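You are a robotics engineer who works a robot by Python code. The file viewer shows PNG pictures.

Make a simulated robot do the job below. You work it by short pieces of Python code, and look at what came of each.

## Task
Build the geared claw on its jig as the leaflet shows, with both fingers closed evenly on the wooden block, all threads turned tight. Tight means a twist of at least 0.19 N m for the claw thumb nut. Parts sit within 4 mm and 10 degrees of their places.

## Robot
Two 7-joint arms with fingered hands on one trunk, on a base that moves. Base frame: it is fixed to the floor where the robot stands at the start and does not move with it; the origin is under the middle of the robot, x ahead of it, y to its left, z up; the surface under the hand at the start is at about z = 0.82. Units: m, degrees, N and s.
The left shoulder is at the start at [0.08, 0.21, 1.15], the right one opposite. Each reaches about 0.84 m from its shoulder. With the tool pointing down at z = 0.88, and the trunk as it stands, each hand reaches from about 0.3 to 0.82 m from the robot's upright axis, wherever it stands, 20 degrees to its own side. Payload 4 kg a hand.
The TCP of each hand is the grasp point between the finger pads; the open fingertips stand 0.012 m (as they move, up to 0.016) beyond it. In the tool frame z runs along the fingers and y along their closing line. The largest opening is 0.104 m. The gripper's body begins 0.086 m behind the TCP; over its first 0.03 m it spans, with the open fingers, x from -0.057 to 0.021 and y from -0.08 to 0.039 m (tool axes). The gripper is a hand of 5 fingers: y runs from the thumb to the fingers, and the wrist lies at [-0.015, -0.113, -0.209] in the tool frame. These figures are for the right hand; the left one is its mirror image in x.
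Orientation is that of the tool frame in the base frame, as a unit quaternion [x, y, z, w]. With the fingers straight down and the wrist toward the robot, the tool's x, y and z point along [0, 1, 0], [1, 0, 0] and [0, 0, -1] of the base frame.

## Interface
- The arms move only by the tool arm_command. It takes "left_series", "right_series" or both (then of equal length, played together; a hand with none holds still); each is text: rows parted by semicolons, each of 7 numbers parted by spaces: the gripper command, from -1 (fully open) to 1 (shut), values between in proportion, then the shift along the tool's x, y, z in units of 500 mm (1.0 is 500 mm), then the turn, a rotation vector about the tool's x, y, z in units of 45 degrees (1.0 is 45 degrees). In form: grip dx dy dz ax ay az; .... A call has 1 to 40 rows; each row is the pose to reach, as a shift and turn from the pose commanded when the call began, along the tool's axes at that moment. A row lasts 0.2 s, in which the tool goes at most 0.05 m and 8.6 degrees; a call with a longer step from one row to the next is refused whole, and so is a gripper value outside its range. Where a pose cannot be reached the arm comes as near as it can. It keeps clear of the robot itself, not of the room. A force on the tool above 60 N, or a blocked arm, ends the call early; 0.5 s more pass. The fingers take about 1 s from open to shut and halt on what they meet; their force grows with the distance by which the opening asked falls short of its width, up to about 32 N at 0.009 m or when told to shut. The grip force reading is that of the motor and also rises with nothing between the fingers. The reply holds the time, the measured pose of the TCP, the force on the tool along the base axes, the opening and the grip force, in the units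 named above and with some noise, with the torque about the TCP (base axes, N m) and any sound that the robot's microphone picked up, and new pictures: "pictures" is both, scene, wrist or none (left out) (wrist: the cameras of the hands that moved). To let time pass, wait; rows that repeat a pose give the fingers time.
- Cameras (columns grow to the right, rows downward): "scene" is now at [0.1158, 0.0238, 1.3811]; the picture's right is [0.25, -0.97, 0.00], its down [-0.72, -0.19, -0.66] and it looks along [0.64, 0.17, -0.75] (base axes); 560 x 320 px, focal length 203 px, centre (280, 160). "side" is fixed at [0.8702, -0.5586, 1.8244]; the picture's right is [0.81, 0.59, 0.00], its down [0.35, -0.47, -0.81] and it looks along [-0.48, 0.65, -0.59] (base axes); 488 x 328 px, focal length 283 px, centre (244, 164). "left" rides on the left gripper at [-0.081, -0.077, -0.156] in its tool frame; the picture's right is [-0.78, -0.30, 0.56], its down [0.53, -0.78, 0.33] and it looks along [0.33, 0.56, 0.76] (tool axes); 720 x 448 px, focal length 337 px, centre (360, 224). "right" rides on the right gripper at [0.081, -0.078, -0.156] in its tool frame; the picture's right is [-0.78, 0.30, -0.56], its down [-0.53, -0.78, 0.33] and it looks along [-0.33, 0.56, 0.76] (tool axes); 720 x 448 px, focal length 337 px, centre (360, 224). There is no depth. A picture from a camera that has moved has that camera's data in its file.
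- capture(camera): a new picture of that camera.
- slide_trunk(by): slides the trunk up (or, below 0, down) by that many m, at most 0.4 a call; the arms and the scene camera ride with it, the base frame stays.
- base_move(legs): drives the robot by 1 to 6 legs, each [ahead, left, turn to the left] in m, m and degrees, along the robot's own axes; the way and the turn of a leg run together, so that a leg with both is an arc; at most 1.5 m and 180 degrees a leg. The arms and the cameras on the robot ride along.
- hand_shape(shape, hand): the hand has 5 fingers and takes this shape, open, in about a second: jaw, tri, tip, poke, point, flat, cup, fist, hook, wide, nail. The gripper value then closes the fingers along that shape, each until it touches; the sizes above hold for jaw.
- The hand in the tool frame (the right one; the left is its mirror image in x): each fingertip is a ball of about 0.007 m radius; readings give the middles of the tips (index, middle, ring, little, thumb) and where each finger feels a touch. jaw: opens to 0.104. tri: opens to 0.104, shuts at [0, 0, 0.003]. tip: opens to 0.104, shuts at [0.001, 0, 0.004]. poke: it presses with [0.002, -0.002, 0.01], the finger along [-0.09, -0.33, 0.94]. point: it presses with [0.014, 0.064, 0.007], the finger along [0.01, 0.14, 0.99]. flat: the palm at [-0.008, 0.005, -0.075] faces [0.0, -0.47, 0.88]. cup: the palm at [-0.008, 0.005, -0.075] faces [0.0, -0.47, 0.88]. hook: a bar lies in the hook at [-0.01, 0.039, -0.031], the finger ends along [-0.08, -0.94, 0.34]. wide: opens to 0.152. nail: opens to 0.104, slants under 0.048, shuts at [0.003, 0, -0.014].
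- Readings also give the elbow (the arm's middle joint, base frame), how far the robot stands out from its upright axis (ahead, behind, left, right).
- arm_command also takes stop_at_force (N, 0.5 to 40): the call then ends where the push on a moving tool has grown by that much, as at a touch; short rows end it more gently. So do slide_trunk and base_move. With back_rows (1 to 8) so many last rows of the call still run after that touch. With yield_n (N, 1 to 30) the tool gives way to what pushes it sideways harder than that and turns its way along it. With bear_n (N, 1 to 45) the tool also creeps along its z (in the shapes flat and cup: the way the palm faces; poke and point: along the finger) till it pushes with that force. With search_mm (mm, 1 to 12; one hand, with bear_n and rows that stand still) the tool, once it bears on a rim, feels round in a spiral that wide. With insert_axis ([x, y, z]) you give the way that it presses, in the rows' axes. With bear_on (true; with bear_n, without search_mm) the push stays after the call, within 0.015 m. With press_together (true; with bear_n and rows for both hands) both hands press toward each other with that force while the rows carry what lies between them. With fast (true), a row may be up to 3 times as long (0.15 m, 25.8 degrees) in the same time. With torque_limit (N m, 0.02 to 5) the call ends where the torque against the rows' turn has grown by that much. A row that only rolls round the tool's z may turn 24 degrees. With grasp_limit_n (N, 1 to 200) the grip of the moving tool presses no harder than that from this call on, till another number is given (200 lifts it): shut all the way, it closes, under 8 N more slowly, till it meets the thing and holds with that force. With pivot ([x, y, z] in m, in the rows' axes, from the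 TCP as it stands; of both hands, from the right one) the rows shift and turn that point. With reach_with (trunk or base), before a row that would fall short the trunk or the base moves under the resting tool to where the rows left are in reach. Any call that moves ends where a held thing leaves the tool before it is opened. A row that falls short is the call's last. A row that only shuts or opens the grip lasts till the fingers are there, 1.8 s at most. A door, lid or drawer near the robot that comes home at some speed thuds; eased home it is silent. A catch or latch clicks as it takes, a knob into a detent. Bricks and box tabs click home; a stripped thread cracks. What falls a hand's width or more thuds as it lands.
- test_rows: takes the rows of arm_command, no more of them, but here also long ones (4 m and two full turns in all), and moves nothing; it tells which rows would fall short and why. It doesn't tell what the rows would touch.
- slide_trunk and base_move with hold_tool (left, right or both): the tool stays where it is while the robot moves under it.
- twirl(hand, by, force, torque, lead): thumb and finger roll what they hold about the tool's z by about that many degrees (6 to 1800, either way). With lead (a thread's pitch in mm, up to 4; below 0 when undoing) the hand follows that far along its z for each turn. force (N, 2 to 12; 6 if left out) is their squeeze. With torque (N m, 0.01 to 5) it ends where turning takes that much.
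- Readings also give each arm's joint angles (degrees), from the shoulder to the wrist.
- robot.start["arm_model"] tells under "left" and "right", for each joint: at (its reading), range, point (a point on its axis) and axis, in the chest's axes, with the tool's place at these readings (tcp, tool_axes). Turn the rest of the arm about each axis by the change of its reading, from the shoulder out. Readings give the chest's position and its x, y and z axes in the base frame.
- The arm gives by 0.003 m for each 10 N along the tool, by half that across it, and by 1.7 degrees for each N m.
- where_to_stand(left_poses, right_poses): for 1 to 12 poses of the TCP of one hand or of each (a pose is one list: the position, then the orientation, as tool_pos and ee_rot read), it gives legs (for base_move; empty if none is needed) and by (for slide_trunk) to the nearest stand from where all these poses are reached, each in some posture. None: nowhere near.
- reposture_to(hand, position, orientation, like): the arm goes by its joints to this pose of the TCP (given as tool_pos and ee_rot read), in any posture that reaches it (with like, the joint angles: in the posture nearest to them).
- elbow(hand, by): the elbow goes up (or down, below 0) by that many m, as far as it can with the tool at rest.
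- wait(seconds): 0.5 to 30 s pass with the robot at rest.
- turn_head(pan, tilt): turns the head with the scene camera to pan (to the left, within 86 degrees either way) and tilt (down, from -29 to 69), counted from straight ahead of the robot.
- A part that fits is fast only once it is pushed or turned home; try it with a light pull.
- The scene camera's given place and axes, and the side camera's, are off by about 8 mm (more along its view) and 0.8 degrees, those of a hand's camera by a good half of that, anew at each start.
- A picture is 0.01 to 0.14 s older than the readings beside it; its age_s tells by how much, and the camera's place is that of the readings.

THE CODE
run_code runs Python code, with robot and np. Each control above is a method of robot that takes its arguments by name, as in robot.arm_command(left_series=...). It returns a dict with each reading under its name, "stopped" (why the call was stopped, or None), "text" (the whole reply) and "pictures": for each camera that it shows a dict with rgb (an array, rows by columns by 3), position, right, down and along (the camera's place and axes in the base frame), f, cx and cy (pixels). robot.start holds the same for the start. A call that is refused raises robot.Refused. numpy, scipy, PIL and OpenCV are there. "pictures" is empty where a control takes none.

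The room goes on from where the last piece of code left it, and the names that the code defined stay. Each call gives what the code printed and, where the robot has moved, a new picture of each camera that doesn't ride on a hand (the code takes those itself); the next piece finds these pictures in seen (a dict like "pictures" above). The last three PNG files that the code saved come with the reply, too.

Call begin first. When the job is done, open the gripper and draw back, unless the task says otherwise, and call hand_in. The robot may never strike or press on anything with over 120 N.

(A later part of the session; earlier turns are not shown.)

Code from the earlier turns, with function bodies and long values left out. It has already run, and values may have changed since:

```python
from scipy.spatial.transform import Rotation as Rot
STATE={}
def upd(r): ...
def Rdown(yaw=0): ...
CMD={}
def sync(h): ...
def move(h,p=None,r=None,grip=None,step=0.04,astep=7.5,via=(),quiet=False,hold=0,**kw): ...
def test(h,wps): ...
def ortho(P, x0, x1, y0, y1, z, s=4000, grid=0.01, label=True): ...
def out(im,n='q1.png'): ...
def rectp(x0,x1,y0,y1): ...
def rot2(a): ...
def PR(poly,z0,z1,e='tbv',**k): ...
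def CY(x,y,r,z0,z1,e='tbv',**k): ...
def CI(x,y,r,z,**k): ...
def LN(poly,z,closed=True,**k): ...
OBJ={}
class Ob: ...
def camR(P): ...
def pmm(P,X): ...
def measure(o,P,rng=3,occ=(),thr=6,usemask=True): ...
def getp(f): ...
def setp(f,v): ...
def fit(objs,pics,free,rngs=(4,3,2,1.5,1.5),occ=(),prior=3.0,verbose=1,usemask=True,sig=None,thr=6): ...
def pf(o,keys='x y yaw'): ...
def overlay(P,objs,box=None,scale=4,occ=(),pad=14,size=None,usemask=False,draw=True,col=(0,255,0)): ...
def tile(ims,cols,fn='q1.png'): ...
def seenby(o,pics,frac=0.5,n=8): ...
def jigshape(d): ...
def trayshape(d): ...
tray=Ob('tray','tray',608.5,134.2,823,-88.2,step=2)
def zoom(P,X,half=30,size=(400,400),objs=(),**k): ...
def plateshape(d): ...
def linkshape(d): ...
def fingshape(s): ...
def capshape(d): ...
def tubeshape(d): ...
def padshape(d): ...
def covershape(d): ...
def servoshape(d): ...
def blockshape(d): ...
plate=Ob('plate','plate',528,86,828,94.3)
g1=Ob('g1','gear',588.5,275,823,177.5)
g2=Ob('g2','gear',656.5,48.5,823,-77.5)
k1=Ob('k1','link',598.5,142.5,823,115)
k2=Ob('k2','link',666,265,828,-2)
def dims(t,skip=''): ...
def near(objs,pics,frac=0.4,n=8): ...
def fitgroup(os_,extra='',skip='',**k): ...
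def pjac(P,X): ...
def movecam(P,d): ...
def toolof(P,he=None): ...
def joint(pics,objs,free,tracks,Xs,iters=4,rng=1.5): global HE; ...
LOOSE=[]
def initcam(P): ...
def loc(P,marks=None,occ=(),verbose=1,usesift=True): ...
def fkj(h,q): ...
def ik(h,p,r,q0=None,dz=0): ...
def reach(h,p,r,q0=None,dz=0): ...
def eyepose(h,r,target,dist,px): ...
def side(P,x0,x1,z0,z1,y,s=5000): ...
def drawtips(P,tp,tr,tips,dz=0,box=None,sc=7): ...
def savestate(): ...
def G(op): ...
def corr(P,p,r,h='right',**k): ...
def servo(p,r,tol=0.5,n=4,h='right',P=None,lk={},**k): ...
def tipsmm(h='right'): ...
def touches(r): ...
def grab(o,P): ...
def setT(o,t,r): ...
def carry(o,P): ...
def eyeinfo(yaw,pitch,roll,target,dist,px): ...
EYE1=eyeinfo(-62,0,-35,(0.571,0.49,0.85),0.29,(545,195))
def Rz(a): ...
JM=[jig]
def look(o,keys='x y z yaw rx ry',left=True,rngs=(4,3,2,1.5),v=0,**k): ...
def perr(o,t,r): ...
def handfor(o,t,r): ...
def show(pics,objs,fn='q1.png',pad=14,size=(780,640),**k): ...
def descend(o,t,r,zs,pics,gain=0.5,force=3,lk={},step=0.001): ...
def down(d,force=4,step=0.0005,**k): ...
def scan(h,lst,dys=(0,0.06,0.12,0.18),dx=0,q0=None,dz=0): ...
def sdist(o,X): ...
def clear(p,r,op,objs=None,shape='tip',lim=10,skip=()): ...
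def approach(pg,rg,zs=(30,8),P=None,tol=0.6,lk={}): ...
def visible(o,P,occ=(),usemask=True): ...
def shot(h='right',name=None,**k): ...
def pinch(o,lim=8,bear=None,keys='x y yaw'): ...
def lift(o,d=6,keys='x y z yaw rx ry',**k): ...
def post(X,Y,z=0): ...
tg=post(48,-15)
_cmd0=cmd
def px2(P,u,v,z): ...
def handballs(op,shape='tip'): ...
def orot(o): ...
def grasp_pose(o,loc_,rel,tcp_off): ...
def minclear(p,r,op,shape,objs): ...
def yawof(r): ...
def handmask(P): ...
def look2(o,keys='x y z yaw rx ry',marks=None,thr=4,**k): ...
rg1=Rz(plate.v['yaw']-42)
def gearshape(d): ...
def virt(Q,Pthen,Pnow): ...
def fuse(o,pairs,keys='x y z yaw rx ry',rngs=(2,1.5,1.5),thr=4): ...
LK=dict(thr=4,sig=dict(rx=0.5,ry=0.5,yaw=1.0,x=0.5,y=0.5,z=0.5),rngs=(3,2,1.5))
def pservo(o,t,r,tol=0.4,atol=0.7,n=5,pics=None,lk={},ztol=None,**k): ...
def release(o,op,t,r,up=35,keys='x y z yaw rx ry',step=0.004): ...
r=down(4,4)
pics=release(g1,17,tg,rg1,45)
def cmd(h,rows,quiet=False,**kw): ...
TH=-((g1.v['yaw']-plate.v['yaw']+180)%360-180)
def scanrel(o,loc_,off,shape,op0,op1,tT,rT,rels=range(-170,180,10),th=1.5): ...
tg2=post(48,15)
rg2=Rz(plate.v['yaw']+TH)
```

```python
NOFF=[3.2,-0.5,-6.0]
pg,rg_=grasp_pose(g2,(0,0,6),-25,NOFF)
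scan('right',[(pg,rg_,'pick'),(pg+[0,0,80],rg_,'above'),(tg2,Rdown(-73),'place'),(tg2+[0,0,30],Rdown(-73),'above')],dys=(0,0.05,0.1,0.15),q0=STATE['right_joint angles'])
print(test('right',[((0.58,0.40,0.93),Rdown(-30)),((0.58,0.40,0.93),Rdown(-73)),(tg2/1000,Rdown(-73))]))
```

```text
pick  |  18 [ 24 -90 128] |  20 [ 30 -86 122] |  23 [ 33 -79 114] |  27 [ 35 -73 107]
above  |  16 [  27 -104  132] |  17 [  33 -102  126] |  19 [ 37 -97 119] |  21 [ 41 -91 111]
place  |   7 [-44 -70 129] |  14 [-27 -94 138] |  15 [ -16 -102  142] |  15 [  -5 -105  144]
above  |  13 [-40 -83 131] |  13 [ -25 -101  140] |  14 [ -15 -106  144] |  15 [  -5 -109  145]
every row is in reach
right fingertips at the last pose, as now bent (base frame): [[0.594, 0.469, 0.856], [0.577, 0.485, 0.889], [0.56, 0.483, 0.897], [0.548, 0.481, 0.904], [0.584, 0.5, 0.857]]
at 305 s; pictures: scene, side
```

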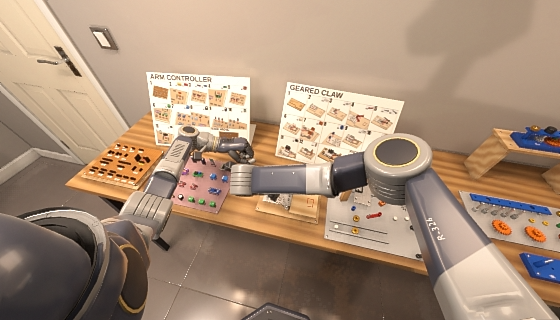

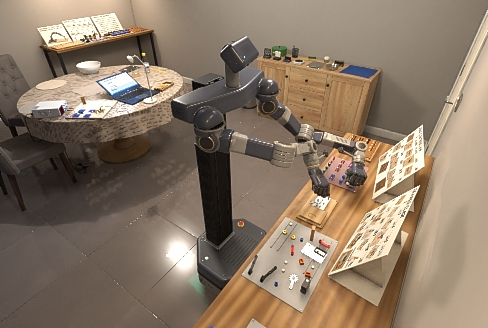

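```python
move('right',(0.56,0.36,0.96),Rdown(-30),quiet=True)
move('left',CMD['left'][0]+[0,0,0.10],quiet=True)
r=upd(robot.base_move(legs=[[0.0,0.07,0]]));print(r['stopped'],STATE['robot x, y, heading']);sync('left');sync('right')
EYE2=eyeinfo(-62,0,-35,(0.571,0.49,0.85),0.33,(545,195))
move('left',EYE2[0]+[0,0,0.04],EYE2[1],quiet=True);move('left',EYE2[0],EYE2[1],step=0.02,hold=1)
move('right',(pg[0]/1000-0.01,pg[1]/1000,0.93),Rdown(-102),grip=G(20),via=[((0.58,0.15,0.96),Rdown(-60))],hold=1);print(STATE['right_joint angles'])
P=shot();fit([g2],[P],pf(g2));out(overlay(P,[g2],(0,0,720,448),2,usemask=True))
```

```text
None [0.0844, 0.443, -0.7]
(-62, 0, -35) tcp [0.651 0.65  0.908] cam [0.541 0.773 1.018] d [ 0.09 -0.86 -0.51] reach 32 box [0.601 0.617 0.876] [0.721 0.784 1.042] leaf 0.104
L t=311 p=[0.6517 0.6505 0.9073] yaw=-57.0 z=[-0.001 -0.573 -0.82 ] F=[-0.5, 0.2, -0.1] T=[0.02, -0.01, 0.0] op=0.0001 gf=0.1
R t=316 p=[0.6436 0.0483 0.93  ] yaw=-101.9 z=[-0.008  0.003 -1.   ] F=[1.2, 0.4, 0.4] T=[-0.01, 0.0, -0.03] op=0.0202 gf=0.0
[35.8, 89.9, -111.9, 59.7, 71.4, -93.2, 127.5]
loc R140: edges 1769 (0.18) pts 0 (0.00) tool=[643.88  48.76 928.79] sd=[0.08 0.08 0.11] | -meas [ 0.3  0.5 -1.2] [-0.09  0.13 -0.03] | -cmd [ 0.3 -0.2 -1.2] [0.07 0.58 0.04]
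n=420 med=0.14 | g2.x=656.80(0.05) g2.y=48.86(0.05) g2.yaw=-76.60(0.13)
at 316 s; pictures: scene, side, q1.png
```

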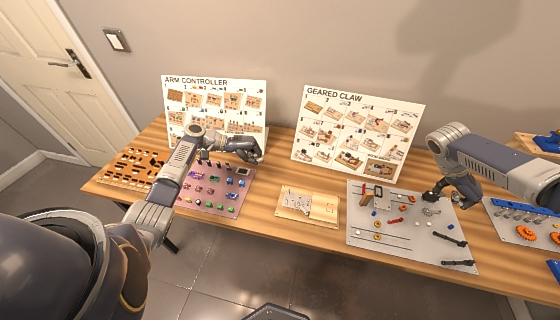

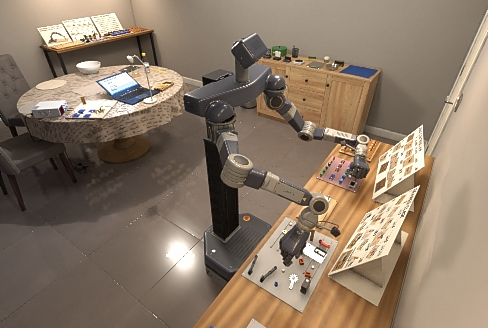

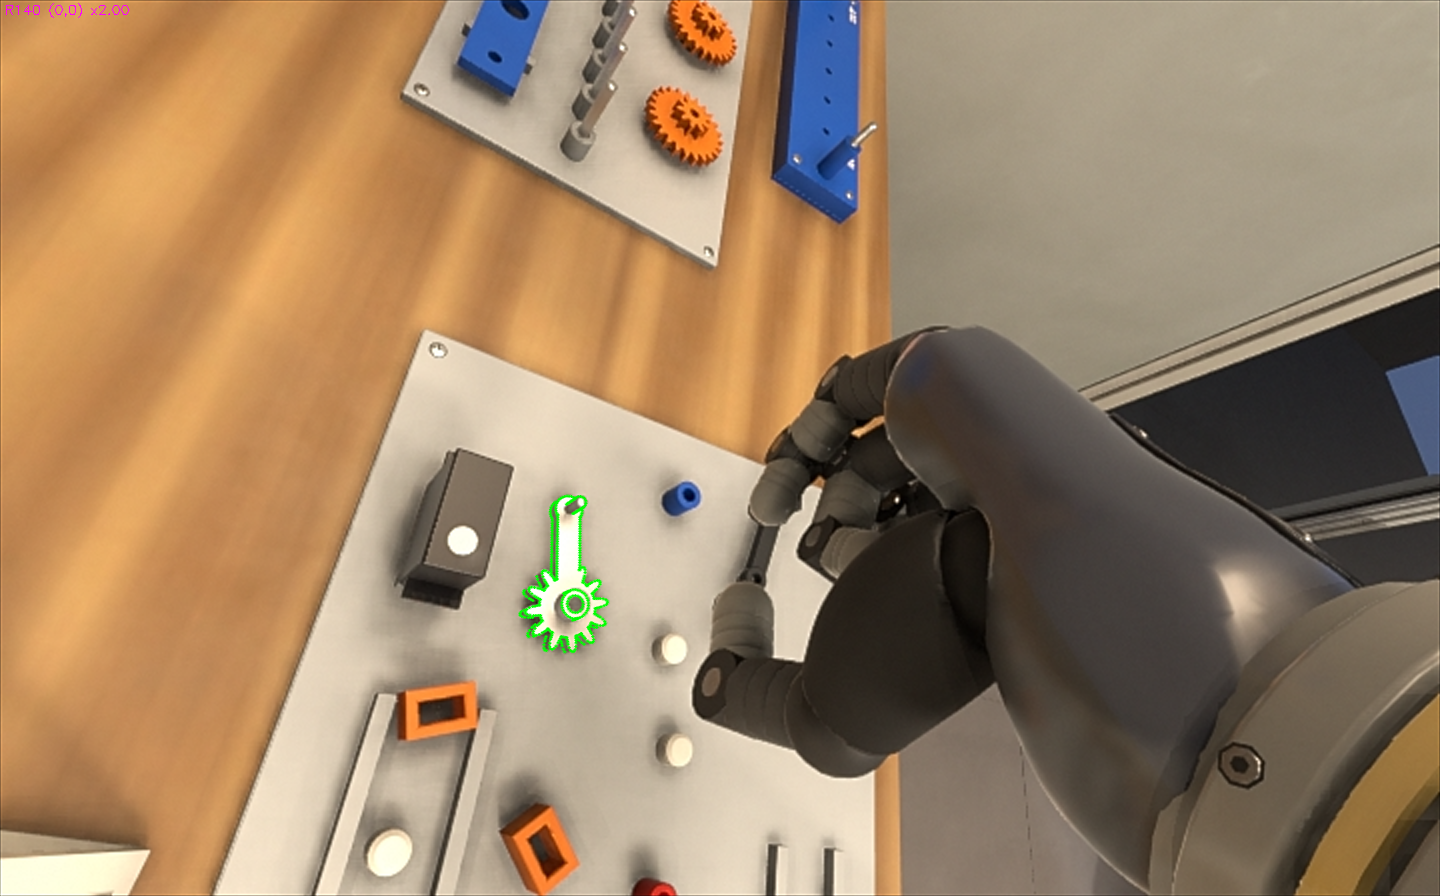

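```python
def grasp_pose(o,loc_,rel,tcp_off,tilt=0):
    r=orot(o)*Rdown(rel)*Rot.from_euler('x',-tilt,degrees=True);return o.w(*loc_)-r.apply(tcp_off),r
pg,rg_=grasp_pose(g2,(0,0,6),-25,NOFF,2.5);print(np.degrees(rg_.inv().apply([0,0,1])))
P=approach(pg,rg_,(40,14,3),P,lk=dict(occ=[g2]))
r=down(6,2);P=shot(occ=[g2]);print(touches(r),tipsmm(),P['vp']*1000-pg)
P=pinch(g2,12)
P=lift(g2,8,thr=4)
```

```text
[  0.       2.4992 -57.2412]
servo 1 err [-2.16 -0.45 -0.5 ] [ 0.15 -0.18 -0.37] F [0.4, -0.1, -0.2]
servo 2 err [-0.57 -0.14 -0.2 ] [ 0.16  0.5  -0.07] F [0.4, 0.5, 0.3]
servo 2 err [-0.39  0.35 -0.07] [-0.14 -0.38 -0.1 ] F [-0.2, 0.6, -0.5]
R t=326 p=[0.6539 0.0474 0.8257] yaw=-101.7 z=[ 0.002 -0.042 -0.999] F=[-0.1, 1.0, 0.5] T=[-0.01, -0.04, -0.01] op=0.0201 gf=0.1 STOP: stopped in row 8 (right hand): the force on the tool changed by as much as was asked; the commanded pose now lies on the row's line, as far along as the tool got
loc R147: edges 1190 (0.27) pts 0 (0.00) tool=[653.98  49.28 825.24] sd=[0.05 0.04 0.08] | -meas [ 0.1  1.9 -0.5] [-0.13  0.05  0.02] | -cmd [ 0.1  1.9 -0.5] [-0.13  0.05  0.02]
[] [[2.7, 16.6, -12.7], [-7.6, -4.1, -46.7], [2.0, -17.9, -14.5]] [ 0.4678  0.5177 -0.0515]
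R t=327 p=[0.6539 0.0474 0.8257] yaw=-101.7 z=[-0.    -0.04  -0.999] F=[-0.4, 0.1, 0.9] T=[0.01, 0.04, -0.01] op=0.0068 gf=11.7
[[4.1, 9.5, -13.9], [-8.2, -4.3, -53.2], [2.5, -13.8, -15.4]] ['right_touch: [[0.0019, 0.0042, -0.0103], -, -, -, [0.0024, -0.0074, -0.0114]]']
loc R148: edges 854 (0.27) pts 0 (0.00) tool=[653.93  49.22 825.21] sd=[0.05 0.05 0.08] | -meas [ 0.   1.8 -0.5] [-0.25  0.04 -0.01] | -cmd [ 0.   1.8 -0.5] [-0.13  0.14 -0.01]
n=247 med=0.24 | g2.x=657.22(0.08) g2.y=49.80(0.07) g2.yaw=-74.37(0.19)
in hand [ 3.1  -1.24 -0.08] x-axis angle 62.64 tilt [0.48 2.51]
R t=328 p=[0.6541 0.047  0.8338] yaw=-101.7 z=[-0.    -0.04  -0.999] F=[0.2, 0.4, -0.7] T=[0.01, 0.0, 0.0] op=0.0063 gf=11.9
[[4.1, 9.5, -13.9], [-8.0, -1.6, -59.1], [2.7, -12.1, -16.0]] ['right_touch: [[0.0022, 0.0043, -0.0105], -, -, -, [0.0011, -0.0074, -0.0114]]']
loc R149: edges 860 (0.26) pts 0 (0.00) tool=[654.57  48.54 832.93] sd=[0.05 0.04 0.09] | -meas [ 0.5  1.5 -0.9] [-0.24  0.05 -0.02] | -cmd [ 0.7  1.1 -0.8] [-0.11  0.16 -0.03]
n=267 med=0.16 | g2.x=658.15(0.31) g2.y=49.39(0.26) g2.z=833.01(0.47) g2.yaw=-74.36(0.26) g2.rx=2.02(0.37) g2.ry=-1.34(0.51)
in hand [ 3.34 -1.56 -0.11] x-axis angle 62.57 tilt [-0.44  4.74]
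at 328 s; pictures: scene, side, q1.png
```

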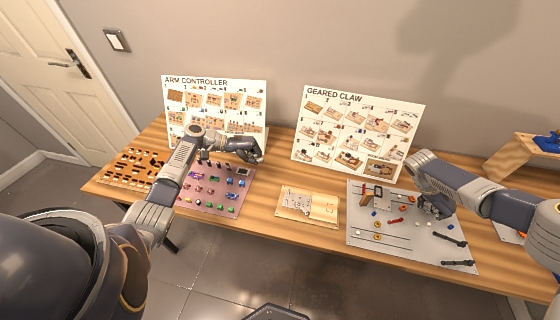

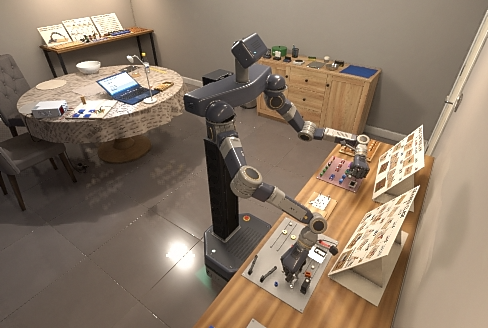

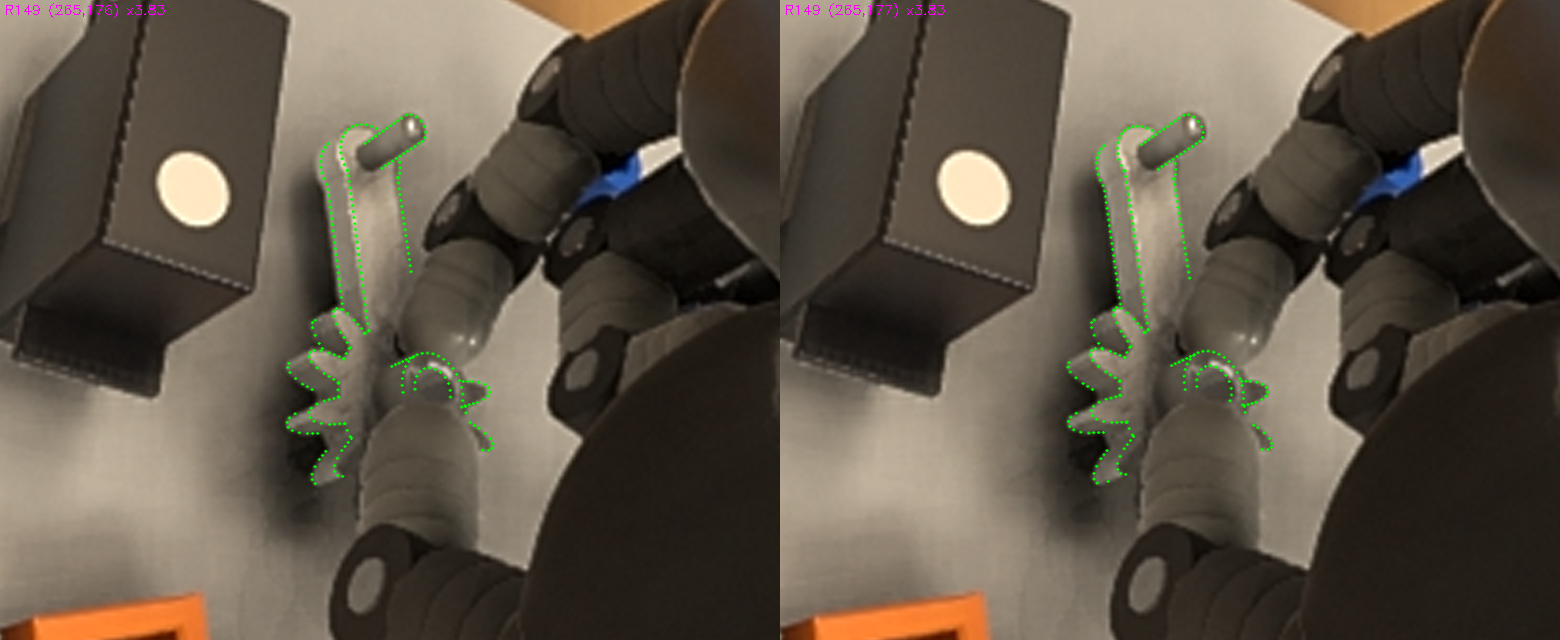

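```python
move('right',(0.645,0.05,0.875),step=0.01,quiet=True)
move('right',(0.545,0.20,0.872),Rdown(-70),step=0.02,astep=5,quiet=True)
move('right',(0.55,0.39,0.865),Rdown(-20),via=[((0.545,0.32,0.872),None)],step=0.02,astep=5,hold=1)
LK2=dict(thr=4,rngs=(4,3,2,1.5))
pA=look(g2,v=1,**LK2)
hp_,hr_=handfor(g2,np.array([580,420,862.]),rg2);move('right',hp_/1000,hr_,astep=5,hold=1);print(STATE['right_joint angles'])
pics=look(g2,v=1,**LK)
L_=fuse(g2,[tuple(pA),tuple(pics)]);show(L_[1:],[g2],size=(520,500),usemask=True)
hp_,hr_=handfor(g2,tg2,rg2);clear(hp_,hr_,7,shape='nail',objs=JM);clear(hp_,hr_,17,shape='nail',objs=JM)
```

```text
R t=336 p=[0.5501 0.3885 0.866 ] yaw=-19.8 z=[-0.003  0.    -1.   ] F=[0.1, -0.2, 0.1] T=[-0.01, -0.02, 0.03] op=0.0061 gf=12.3
loc R150: edges 1853 (0.27) pts 264 (0.21) tool=[550.56 389.18 865.53] sd=[0.03 0.03 0.07] | -meas [ 0.5  0.7 -0.5] [-0.03  0.07 -0.02] | -cmd [ 0.6 -0.8  0.5] [0.   0.22 0.18]
loc L151: edges 1634 (0.18) pts 93 (0.32) tool=[651.32 650.69 907.53] sd=[0.09 0.14 0.18] | -meas [0.2 0.6 0.1] [0.05 0.02 0.05] | -cmd [ 0.7  0.3 -0.4] [ 0.03  0.01 -0.05]
n=554 med=0.20 | g2.x=550.62(0.08) g2.y=393.72(0.13) g2.z=865.59(0.13) g2.yaw=3.58(0.22) g2.rx=3.43(0.44) g2.ry=2.04(0.23)
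R t=339 p=[0.5763 0.4166 0.8623] yaw=-71.1 z=[-0.034 -0.066 -0.997] F=[0.5, -0.5, -0.2] T=[0.04, 0.0, 0.01] op=0.0061 gf=12.1
[-9.4, 77.3, -106.8, 59.9, 65.2, -103.0, 143.0]
loc R152: edges 2088 (0.20) pts 0 (0.00) tool=[575.99 417.63 862.65] sd=[0.04 0.04 0.08] | -meas [-0.3  1.   0.3] [ 0.11 -0.09  0.02] | -cmd [-0.4  0.4  0.4] [-0.14  0.29  0.18]
loc L153: edges 1469 (0.19) pts 99 (0.32) tool=[651.58 651.27 907.3 ] sd=[0.1  0.14 0.19] | -meas [1.4 0.9 0.6] [0.03 0.02 0.05] | -cmd [ 0.9  0.9 -0.6] [ 0.01  0.01 -0.05]
n=455 med=0.20 | g2.x=579.65(0.08) g2.y=420.72(0.16) g2.z=862.69(0.16) g2.yaw=-47.73(0.19) g2.rx=0.19(0.25) g2.ry=0.61(0.33)
n=998 med=0.21 | g2.x=579.63(0.06) g2.y=420.60(0.10) g2.z=862.58(0.10) g2.yaw=-47.86(0.15) g2.rx=0.06(0.21) g2.ry=0.56(0.31)
in hand [ 4.39 -1.63 -0.24] x-axis angle 66.57 tilt [-2.41  3.14]
clear [582.9 480.1 841.5] op 7 | jig:thumb 8.4, plate:thumb 0.6, g1:thumb 5.7
clear [582.9 480.1 841.5] op 17 | jig:thumb 7.4, plate:thumb 5.4, g1:thumb 5.5
at 339 s; pictures: scene, side, q1.png
```

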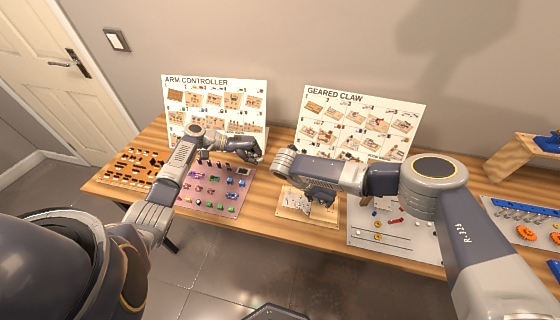

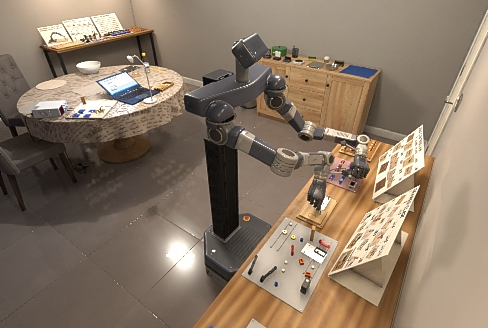

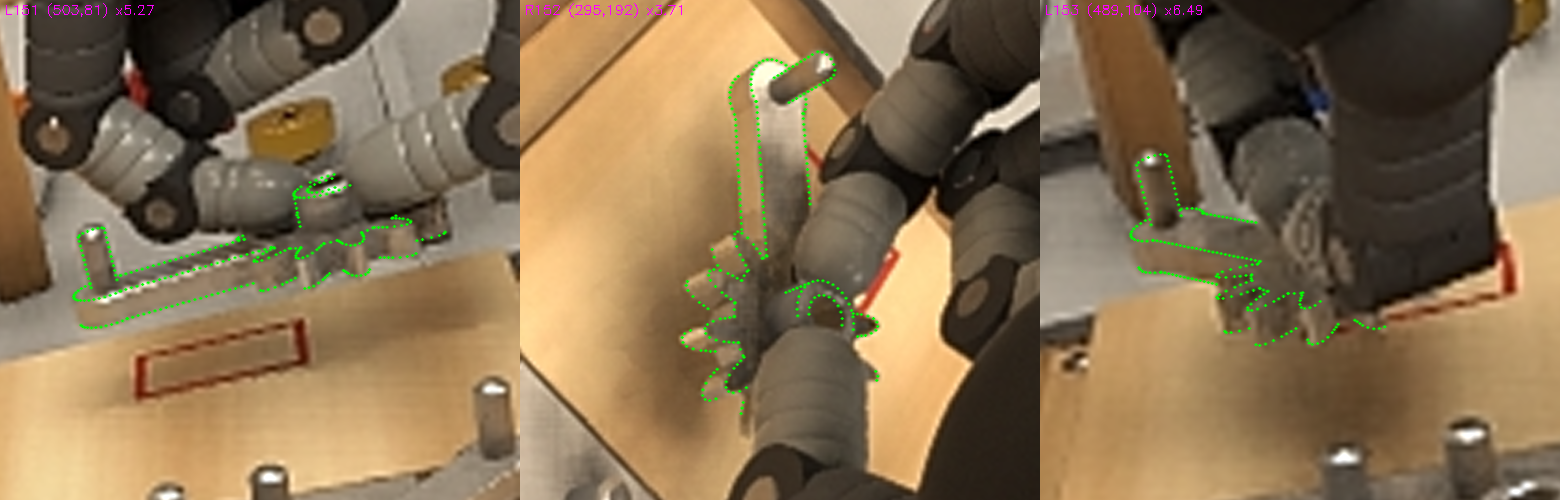

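```python
pics=pservo(g2,tg2+[0,0,18],rg2,tol=1,pics=pics,lk=LK,step=0.012,n=2)
pics=pservo(g2,tg2+[0,0,13],rg2,tol=0.35,pics=pics,lk=LK,step=0.003)
pics=descend(g2,tg2,rg2,(11,9,7),pics,lk=LK)
print(g2.held[0]);show(pics,[g2,g1],pad=10,usemask=True)
```

```text
err [ -6.89 -62.45   3.09] [0.06 0.56 0.14] F [0.5, -0.5, -0.2] fit (455, 0.2)
  err [-1.08 -0.78 -0.48] [0.71 1.24 1.7 ] F [-0.2, -0.4, -0.4] fit (444, 0.18)
  err [-0.06 -0.46  0.2 ] [0.05 0.71 0.43] F [-0.1, -1.0, 0.5] fit (430, 0.16)
  err [-0.06 -0.46  5.2 ] [0.05 0.71 0.43] F [-0.1, -1.0, 0.5] fit (430, 0.16)
  err [-0.65  0.8  -0.  ] [0.09 0.63 0.37] F [-1.2, -0.9, 0.0] fit (444, 0.19)
  err [-0.22  0.69 -0.87] [ 0.27  0.35 -0.23] F [0.1, -0.5, 0.8] fit (421, 0.18)
  err [0.2  0.62 0.49] [ 0.27  0.38 -0.18] F [-0.1, 0.8, 0.1] fit (439, 0.18)
  err [-0.3   0.06 -0.31] [-0.3  -0.04 -0.14] F [1.0, 0.0, -0.5] fit (435, 0.18)
  z 11 err [ 0.32 -0.13 10.53] [-0.25  0.07  0.42] F [-0.2, -0.3, -0.2] T [0.01, 0.0, 0.01] []
  z 9 err [ 0.35  0.05 10.2 ] [0.35 0.61 0.83] F [0.3, 0.1, 1.8] T [0.05, 0.01, 0.01] []
  z 7 err [0.03 0.02 5.97] [-0.13  0.05  0.73] F [0.9, 0.3, -0.7] T [0.03, -0.03, 0.0] []
[ 3.3837 -1.9209 -0.3279]
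at 347 s; pictures: scene, side, q1.png
```

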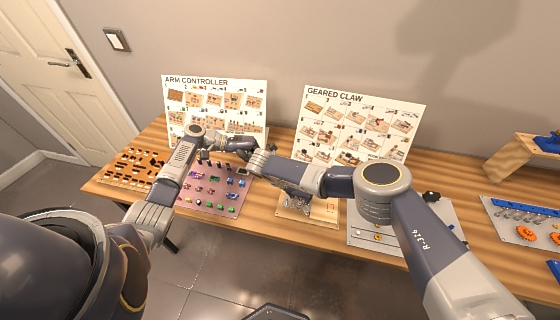

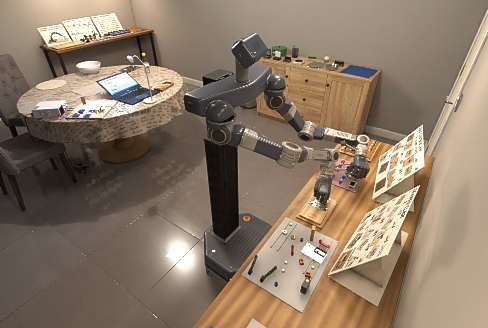

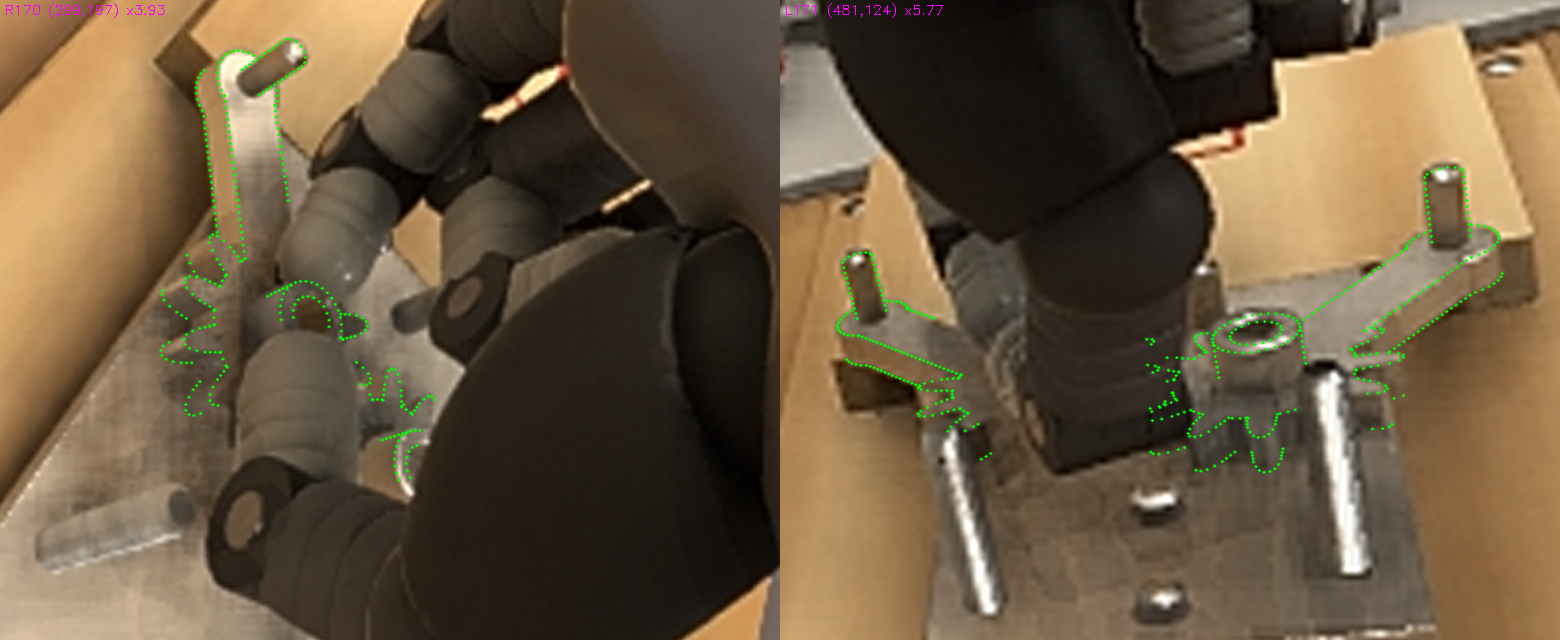

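```python
pics=descend(g2,tg2,rg2,(4,2,0.5),pics,lk=LK,force=2.5)
e,a=perr(g2,tg2,rg2)
if e[2]<2:
    r=down(3,4);pics=look(g2,**LK);print(perr(g2,tg2,rg2),touches(r))
    pics=release(g2,16,tg2,rg2,45)
    fit([g1],pics,pf(g1,'x y z yaw'),occ=JM+[g2],thr=4);print('angles',g1.v['yaw']-plate.v['yaw'],g2.v['yaw']-plate.v['yaw'])
```

```text
z 4 err [-0.43  0.3   5.05] [-0.13  0.12  0.02] F [-0.4, -0.1, -0.5] T [-0.03, -0.02, -0.03] []
  z 2 err [ 0.1  -0.01  1.63] [-0.14  0.23  0.22] F [-0.4, 0.4, -0.4] T [0.0, 0.03, -0.03] []
  z 0.5 err [ 0.15 -0.18  0.39] [ 0.45 -0.13  0.14] F [0.6, 0.4, 2.1] T [0.0, -0.03, -0.01] []
R t=352 p=[0.5832 0.4796 0.8418] yaw=-73.7 z=[ 0.018 -0.072 -0.997] F=[1.9, 3.1, 0.2] T=[0.02, 0.03, -0.02] op=0.0055 gf=12.1 STOP: stopped in row 5 (right hand): the force on the tool changed by as much as was asked; the commanded pose now lies on the row's line, as far along as the tool got
(array([-0.4161, -0.2701,  0.367 ]), array([ 0.2453, -0.1615, -0.124 ])) ['right_touch: [[0.0019, 0.0046, -0.0109], -, -, -, [0.0017, -0.0069, -0.0111]]']
R t=356 p=[0.5841 0.4782 0.8863] yaw=-73.7 z=[ 0.018 -0.072 -0.997] F=[-0.2, 0.3, 0.0] T=[-0.02, 0.02, 0.01] op=0.0166 gf=0.1
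n=764 med=0.16 | g2.x=586.14(0.06) g2.y=483.39(0.10) g2.z=841.88(0.10) g2.yaw=-46.45(0.14) g2.rx=0.56(0.26) g2.ry=-0.38(0.30)
final err [[-0.38  0.33  0.39]
 [ 0.55 -0.38  1.55]]
n=455 med=0.20 | g1.x=556.56(0.06) g1.y=482.07(0.12) g1.z=841.76(0.10) g1.yaw=-129.31(0.13)
angles -40.692509050400744 42.16913500058041
at 356 s; pictures: scene, side, q1.png
```

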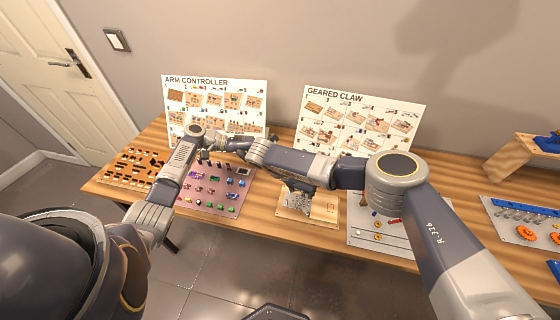

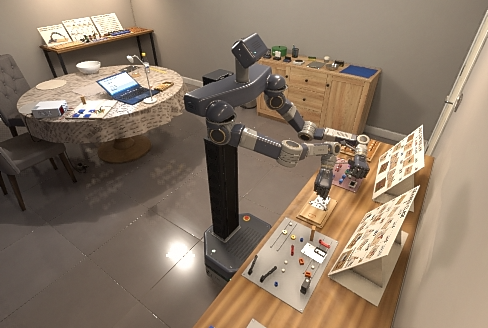

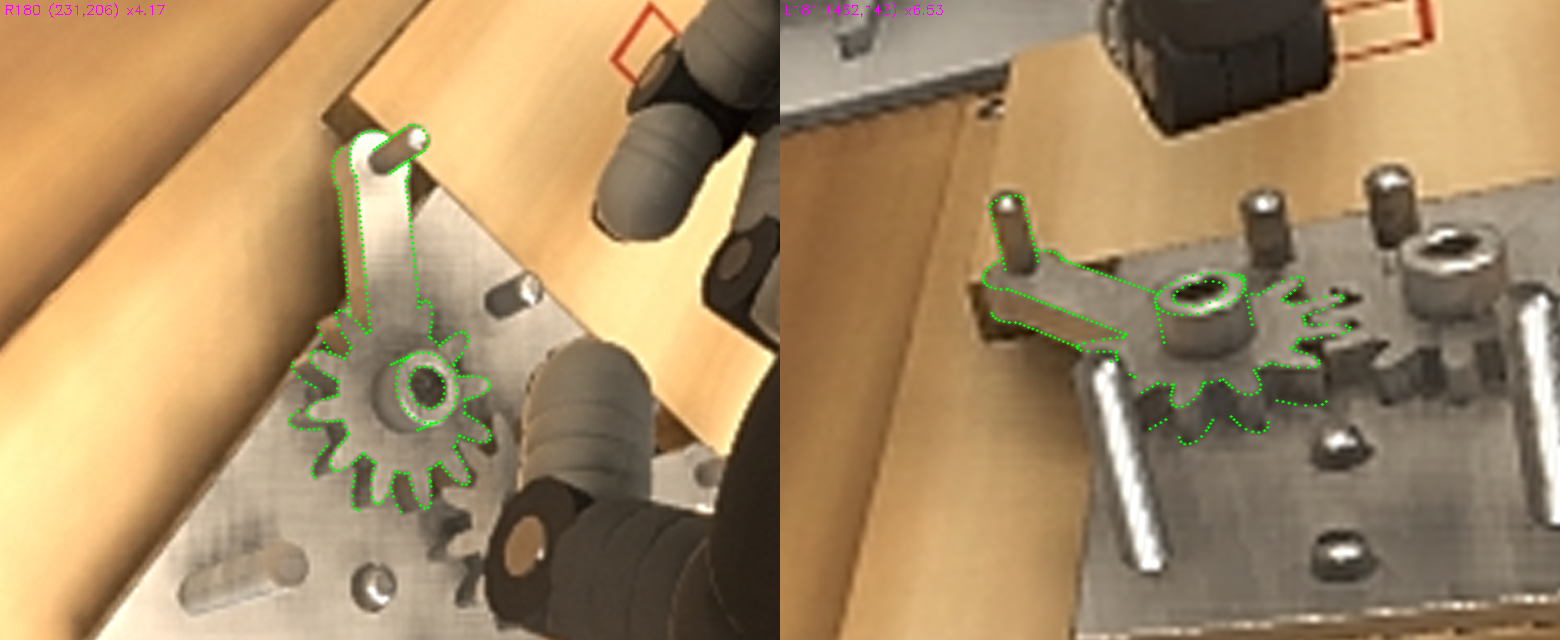

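```python
g2.v.update(rx=0,ry=0);JM.append(g2);LOOSE.append(g2);savestate()
move('right',(0.57,0.38,0.95),Rdown(-20),quiet=True)
_hb1=handballs
def handballs(op,shape='tip'):
    B,nm=_hb1(op,shape)
    if shape in('tip','tri'):
        u=(op-11)/46.4;yi=12.5+23.5*u;yt=-13.5-23.5*u;x0=0 if shape=='tip' else 8.5
        E=[(x0+x,yi+3,11.3,1.8) for x in(-2.5,2.5)]+[(x,yt-3.5,11,1.8) for x in(-3,3)]+[(x0,yi+6,7,2),(0,yt-7,6,2)]
        return np.vstack([B,E]),nm+['inail']*2+['tnail']*2+['inail','tnail']
    return B,nm
def ang(o): return (o.v['yaw']-plate.v['yaw']+180)%360-180
TOFF=[0.3,-0.3,3.6]
for o in(k1,k2):
    for s,gg in((1,g2),(-1,g1)):
        for dz in(0,5):
            print(o.name,s,dz);scanrel(o,(0,0,10.5),TOFF,'tip',20,(10,16),post(78,8*s,dz),Rz(plate.v['yaw']+ang(gg)),[r for r in range(-130,131,10) if abs(r)>=50],th=3)
```

```text
k1 1 0
k1 1 5
rel -100 pick yaw   16 12.4 d1:index | place yaw -146 0.2 g2:tnail | own 8.2
rel  -90 pick yaw   26 12.6 cover:index | place yaw -136 -0.0 g2:tnail | own 8.2
rel  -80 pick yaw   36 9.4 cover:index | place yaw -126 0.0 g2:tnail | own 8.2
rel  -70 pick yaw   46 7.4 cover:index | place yaw -116 -0.0 g2:tnail | own 8.2
rel  -60 pick yaw   56 7.6 cover:index | place yaw -106 -0.0 g2:tnail | own 7.8
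rel  -50 pick yaw   66 9.6 cover:index | place yaw  -96 -0.0 g2:tnail | own 5.9
rel   80 pick yaw -164 13.4 d1:thumb | place yaw   34 0.2 plate:thumb | own 8.2
rel   90 pick yaw -154 14.1 cover:thumb | place yaw   44 -0.3 g2:inail | own 8.2
rel  100 pick yaw -144 12.0 cover:thumb | place yaw   54 -0.2 g2:inail | own 8.2
rel  110 pick yaw -134 10.7 cover:thumb | place yaw   64 -0.3 g2:inail | own 8.2
rel  120 pick yaw -124 10.6 cover:thumb | place yaw   74 -0.3 g2:inail | own 7.1
rel  130 pick yaw -114 11.8 cover:thumb | place yaw   84 -0.3 g2:inail | own 5.1
k1 -1 0
k1 -1 5
rel -120 pick yaw   -4 4.9 d1:index | place yaw  111 -0.2 g1:inail | own 7.4
rel -110 pick yaw    6 8.3 d1:index | place yaw  121 -0.2 g1:inail | own 8.2
rel -100 pick yaw   16 12.4 d1:index | place yaw  131 -0.2 g1:inail | own 8.2
rel  -90 pick yaw   26 12.6 cover:index | place yaw  141 0.2 g1:inail | own 8.2
rel  -80 pick yaw   36 9.4 cover:index | place yaw  151 -0.5 plate:thumb | own 8.2
rel   50 pick yaw  166 7.6 d1:thumb | place yaw  -79 0.1 g1:tnail | own 5.5
rel   60 pick yaw  176 8.3 d1:thumb | place yaw  -69 0.1 g1:tnail | own 7.6
rel   70 pick yaw -174 10.4 d1:thumb | place yaw  -59 0.1 g1:tnail | own 8.2
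rel   80 pick yaw -164 13.4 d1:thumb | place yaw  -49 0.1 g1:tnail | own 8.2
rel   90 pick yaw -154 14.1 cover:thumb | place yaw  -39 0.2 g1:tnail | own 8.2
rel  100 pick yaw -144 12.0 cover:thumb | place yaw  -29 0.2 g1:tnail | own 8.2
k2 1 0
k2 1 5
rel   80 pick yaw   77 10.6 cover:thumb | place yaw   34 0.2 plate:thumb | own 8.2
rel   90 pick yaw   87 9.3 cover:thumb | place yaw   44 -0.3 g2:inail | own 8.2
rel  100 pick yaw   97 9.3 cover:thumb | place yaw   54 -0.2 g2:inail | own 8.2
rel  110 pick yaw  107 10.2 cover:thumb | place yaw   64 -0.3 g2:inail | own 8.2
rel  120 pick yaw  117 11.7 cover:thumb | place yaw   74 -0.3 g2:inail | own 7.1
rel  130 pick yaw  127 5.7 block:index | place yaw   84 -0.3 g2:inail | own 5.1
k2 -1 0
k2 -1 5
rel   60 pick yaw   57 7.8 block:thumb | place yaw  -69 0.1 g1:tnail | own 7.6
rel   70 pick yaw   67 12.8 cover:tnail | place yaw  -59 0.1 g1:tnail | own 8.2
rel   80 pick yaw   77 10.6 cover:thumb | place yaw  -49 0.1 g1:tnail | own 8.2
rel   90 pick yaw   87 9.3 cover:thumb | place yaw  -39 0.2 g1:tnail | own 8.2
rel  100 pick yaw   97 9.3 cover:thumb | place yaw  -29 0.2 g1:tnail | own 8.2
at 358 s; pictures: scene, side
```

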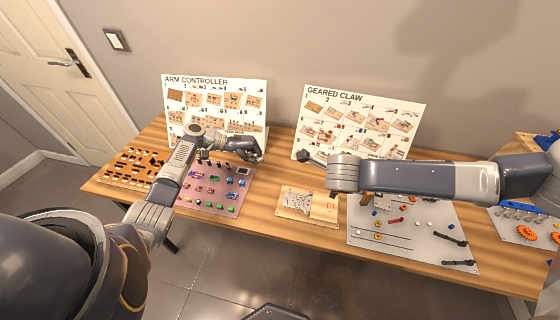

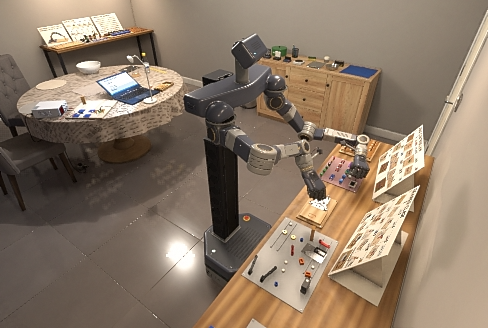

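```python
upd(robot.hand_shape(shape='tip',hand='right'))
pg,rg_=grasp_pose(k1,(0,0,10.8),-115,TOFF)
move('right',(pg[0]/1000,pg[1]/1000,0.90),rg_,grip=G(21),via=[((0.56,0.17,0.95),rg_)],hold=1);print(STATE['right_joint angles'])
P=shot();fit([k1],[P],pf(k1));pg,rg_=grasp_pose(k1,(0,0,10.8),-115,TOFF);clear(pg,rg_,21)
P=approach(pg,rg_,(14,4,0),P,lk=dict(occ=[k1]))
P=pinch(k1,12)
P=lift(k1,8,thr=4)
```

```text
R t=361 p=[0.5981 0.1385 0.9015] yaw=0.3 z=[-0.003 -0.003 -1.   ] F=[0.2, 0.2, -0.2] T=[0.01, -0.02, -0.02] op=0.0195 gf=0.1
[62.9, 93.0, -119.8, 98.8, 51.1, -34.2, 61.0]
loc R182: edges 3069 (0.16) pts 242 (0.13) tool=[598.1  138.57 901.68] sd=[0.04 0.04 0.06] | -meas [0.  0.1 0.2] [0.09 0.09 0.07] | -cmd [-1.3 -4.6  1.7] [-0.07  0.26 -0.4 ]
n=266 med=0.15 | k1.x=599.10(0.08) k1.y=143.49(0.08) k1.yaw=115.72(0.16)
clear [599.4 143.2 840.1] op 21 | tray:inail 1.9, k1:thumb 4.6, d1:index 6.5
servo 2 err [ 1.38 -0.96 -1.11] [-0.25  0.2  -0.21] F [-0.4, -0.6, -0.5]
servo 2 err [ 0.44 -0.11  0.19] [-0.08 -0.21 -0.12] F [0.3, -0.4, 0.3]
servo 2 err [ 1.11  0.4  -0.44] [-0.04 -0.1  -0.12] F [-0.7, -0.2, 0.0]
R t=371 p=[0.6006 0.1432 0.8393] yaw=0.6 z=[ 0.001 -0.001 -1.   ] F=[0.7, -0.3, 0.6] T=[0.0, -0.04, 0.01] op=0.0028 gf=12.6
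[[0.9, 9.3, 4.5], [-8.9, -3.2, -55.7], [0.3, -11.7, 2.9]] ['right_touch: [[0.0001, 0.0056, 0.0047], -, -, -, [-0.0003, -0.0066, 0.0035]]']
loc R191: edges 2091 (0.19) pts 88 (0.24) tool=[600.48 143.27 839.43] sd=[0.03 0.02 0.07] | -meas [-0.1  0.1  0.1] [ 0.05 -0.03 -0.05] | -cmd [-0.4 -0.6  0.8] [ 0.08 -0.06 -0.32]
n=215 med=0.19 | k1.x=599.88(0.09) k1.y=142.93(0.08) k1.yaw=117.17(0.17)
in hand [-0.33 -0.62 13.74] x-axis angle -26.57 tilt [-0.03  0.11]
R t=372 p=[0.6    0.1418 0.8472] yaw=0.6 z=[ 0.001 -0.001 -1.   ] F=[0.3, 0.2, -0.1] T=[0.04, 0.02, -0.01] op=0.0028 gf=11.8
[[0.9, 9.3, 4.5], [-9.2, -2.2, -57.6], [0.3, -11.7, 2.9]] ['right_touch: [[0.0008, 0.0035, 0.0042], -, -, -, [-0.0005, -0.0073, 0.0033]]']
loc R192: edges 2182 (0.19) pts 107 (0.23) tool=[600.34 143.5  847.45] sd=[0.03 0.02 0.07] | -meas [0.3 1.7 0.2] [ 0.04 -0.04 -0.06] | -cmd [-0.5 -0.3  0.8] [ 0.07 -0.06 -0.33]
n=199 med=0.15 | k1.x=600.10(0.29) k1.y=142.47(0.32) k1.z=833.17(0.45) k1.yaw=117.06(0.21) k1.rx=-2.78(0.71) k1.ry=-0.27(0.77)
in hand [-1.02 -0.28 14.28] x-axis angle -26.50 tilt [ 2.73 -0.13]
at 372 s; pictures: scene, side, q1.png
```

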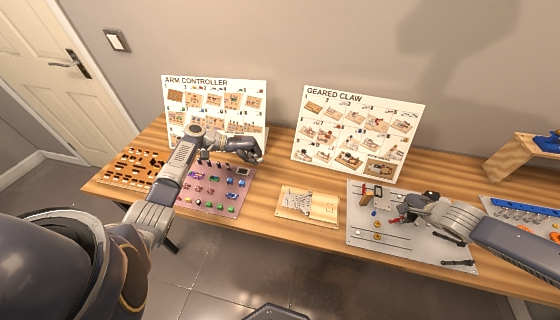

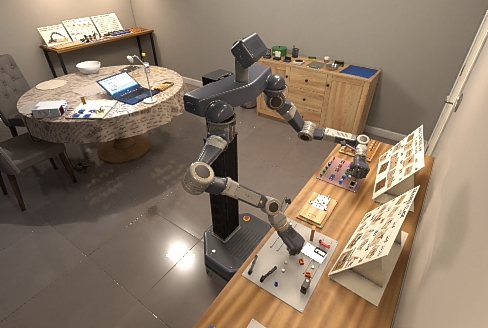

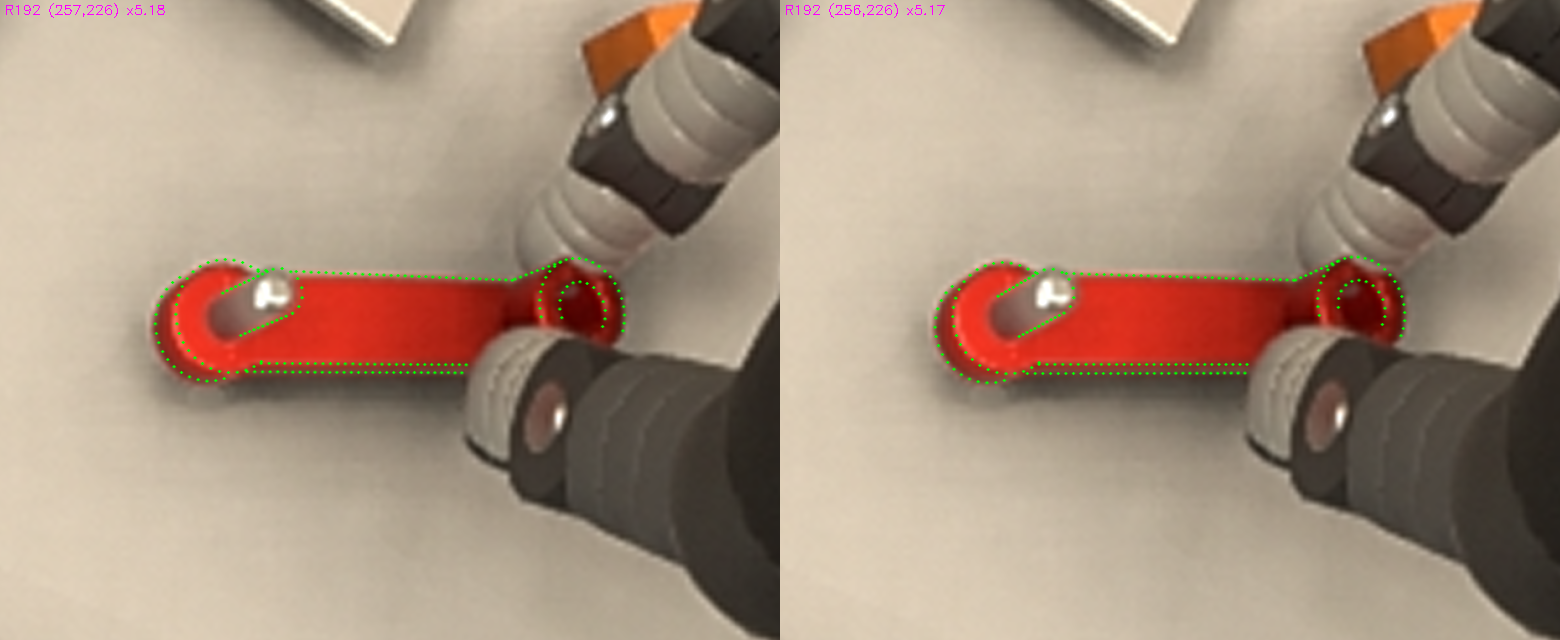

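```python
move('left',EYE1[0],EYE1[1],step=0.02,hold=1,quiet=True)
move('right',(0.595,0.14,0.885),step=0.015,quiet=True)
move('right',(0.555,0.41,0.885),Rdown(30),via=[((0.545,0.20,0.885),None),((0.545,0.33,0.885),None)],step=0.025,hold=1,quiet=True)
pA=look(k1,**LK2)
tk=post(78,-8);rk=Rz(g1.v['yaw'])
hp_,hr_=handfor(k1,tk+[0,-15,25],rk);move('right',hp_/1000,hr_,hold=1,astep=6);print(STATE['right_joint angles'])
pics=look(k1,**LK2)
L_=fuse(k1,[tuple(pA),tuple(pics)])
for dz in(2,4,6): hp_,hr_=handfor(k1,tk+[0,0,dz],rk);clear(hp_,hr_,5,objs=JM,lim=5);clear(hp_,hr_,15,objs=JM,lim=5)
pics=pservo(k1,tk+[0,0,13],rk,tol=0.35,pics=pics,lk=LK,step=0.005)
show([L_[1]]+pics,[k1],size=(520,500),usemask=True)
```

```text
R t=376 p=[0.5449 0.2031 0.8864] yaw=0.6 z=[ 0.003  0.    -1.   ] F=[-0.8, -0.1, -0.4] T=[-0.01, 0.02, -0.03] op=0.0000 gf=10.4 STOP: stopped in row 6 (right hand): the held thing left the tool; the commanded pose is now the measured one
Traceback (most recent call last):
  File "code83", line 4, in <module>
    move('right',(0.555,0.41,0.885),Rdown(30),via=[((0.545,0.20,0.885),None),((0.545,0.33,0.885),None)],step=0.025,hold=1,quiet=True)
    ~~~~^^^^^^^^^^^^^^^^^^^^^^^^^^^^^^^^^^^^^^^^^^^^^^^^^^^^^^^^^^^^^^^^^^^^^^^^^^^^^^^^^^^^^^^^^^^^^^^^^^^^^^^^^^^^^^^^^^^^^^^^^^^^^
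  File "code74", line 7, in cmd
    if r.get('stopped') and 'left the tool' in r['stopped']: raise RuntimeError('lost the part')
                                                             ^^^^^^^^^^^^^^^^^^^^^^^^^^^^^^^^^^^
RuntimeError: lost the part
at 376 s; pictures: scene, side
```

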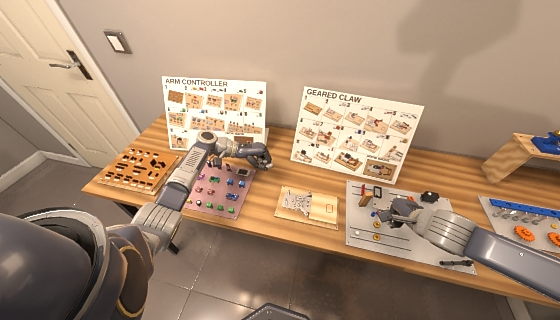

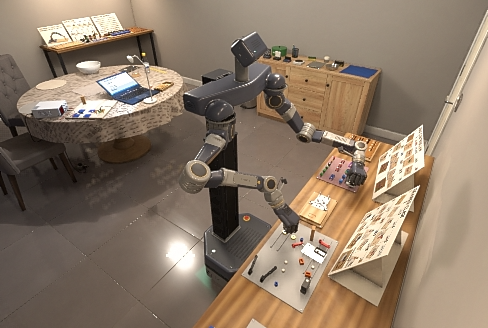

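```python
print(tipsmm(),STATE.get('right_touch'))
P=shot();out(overlay(P,[],(0,0,720,448),2))
move('right',(0.60,0.10,0.93),Rdown(0),hold=1,quiet=True)
P2=shot();out(overlay(P2,[o for o in LOOSE if o not in JM],(0,0,720,448),2,usemask=True),'q2.png')
```

```text
[[1.9, 2.9, 3.5], [-8.7, -3.5, -48.0], [-5.8, -4.9, 2.1]] [[0.001, 0.0042, 0.0044], None, None, None, [0.0015, -0.0061, 0.0031]]
loc R193: edges 2919 (0.15) pts 252 (0.14) tool=[545.22 202.43 886.79] sd=[0.03 0.04 0.08] | -meas [ 0.3 -0.7  0.4] [-0.07  0.02 -0.06] | -cmd [ 0.3 -0.7  0.4] [-0.07  0.02 -0.06]
loc R194: edges 3055 (0.15) pts 213 (0.13) tool=[600.55 100.48 929.46] sd=[0.06 0.06 0.07] | -meas [ 0.1 -0.5  0.8] [0.06 0.08 0.05] | -cmd [ 0.6  0.5 -0.5] [-0.18 -0.    0.05]
at 382 s; pictures: scene, side, q1.png, q2.png
```

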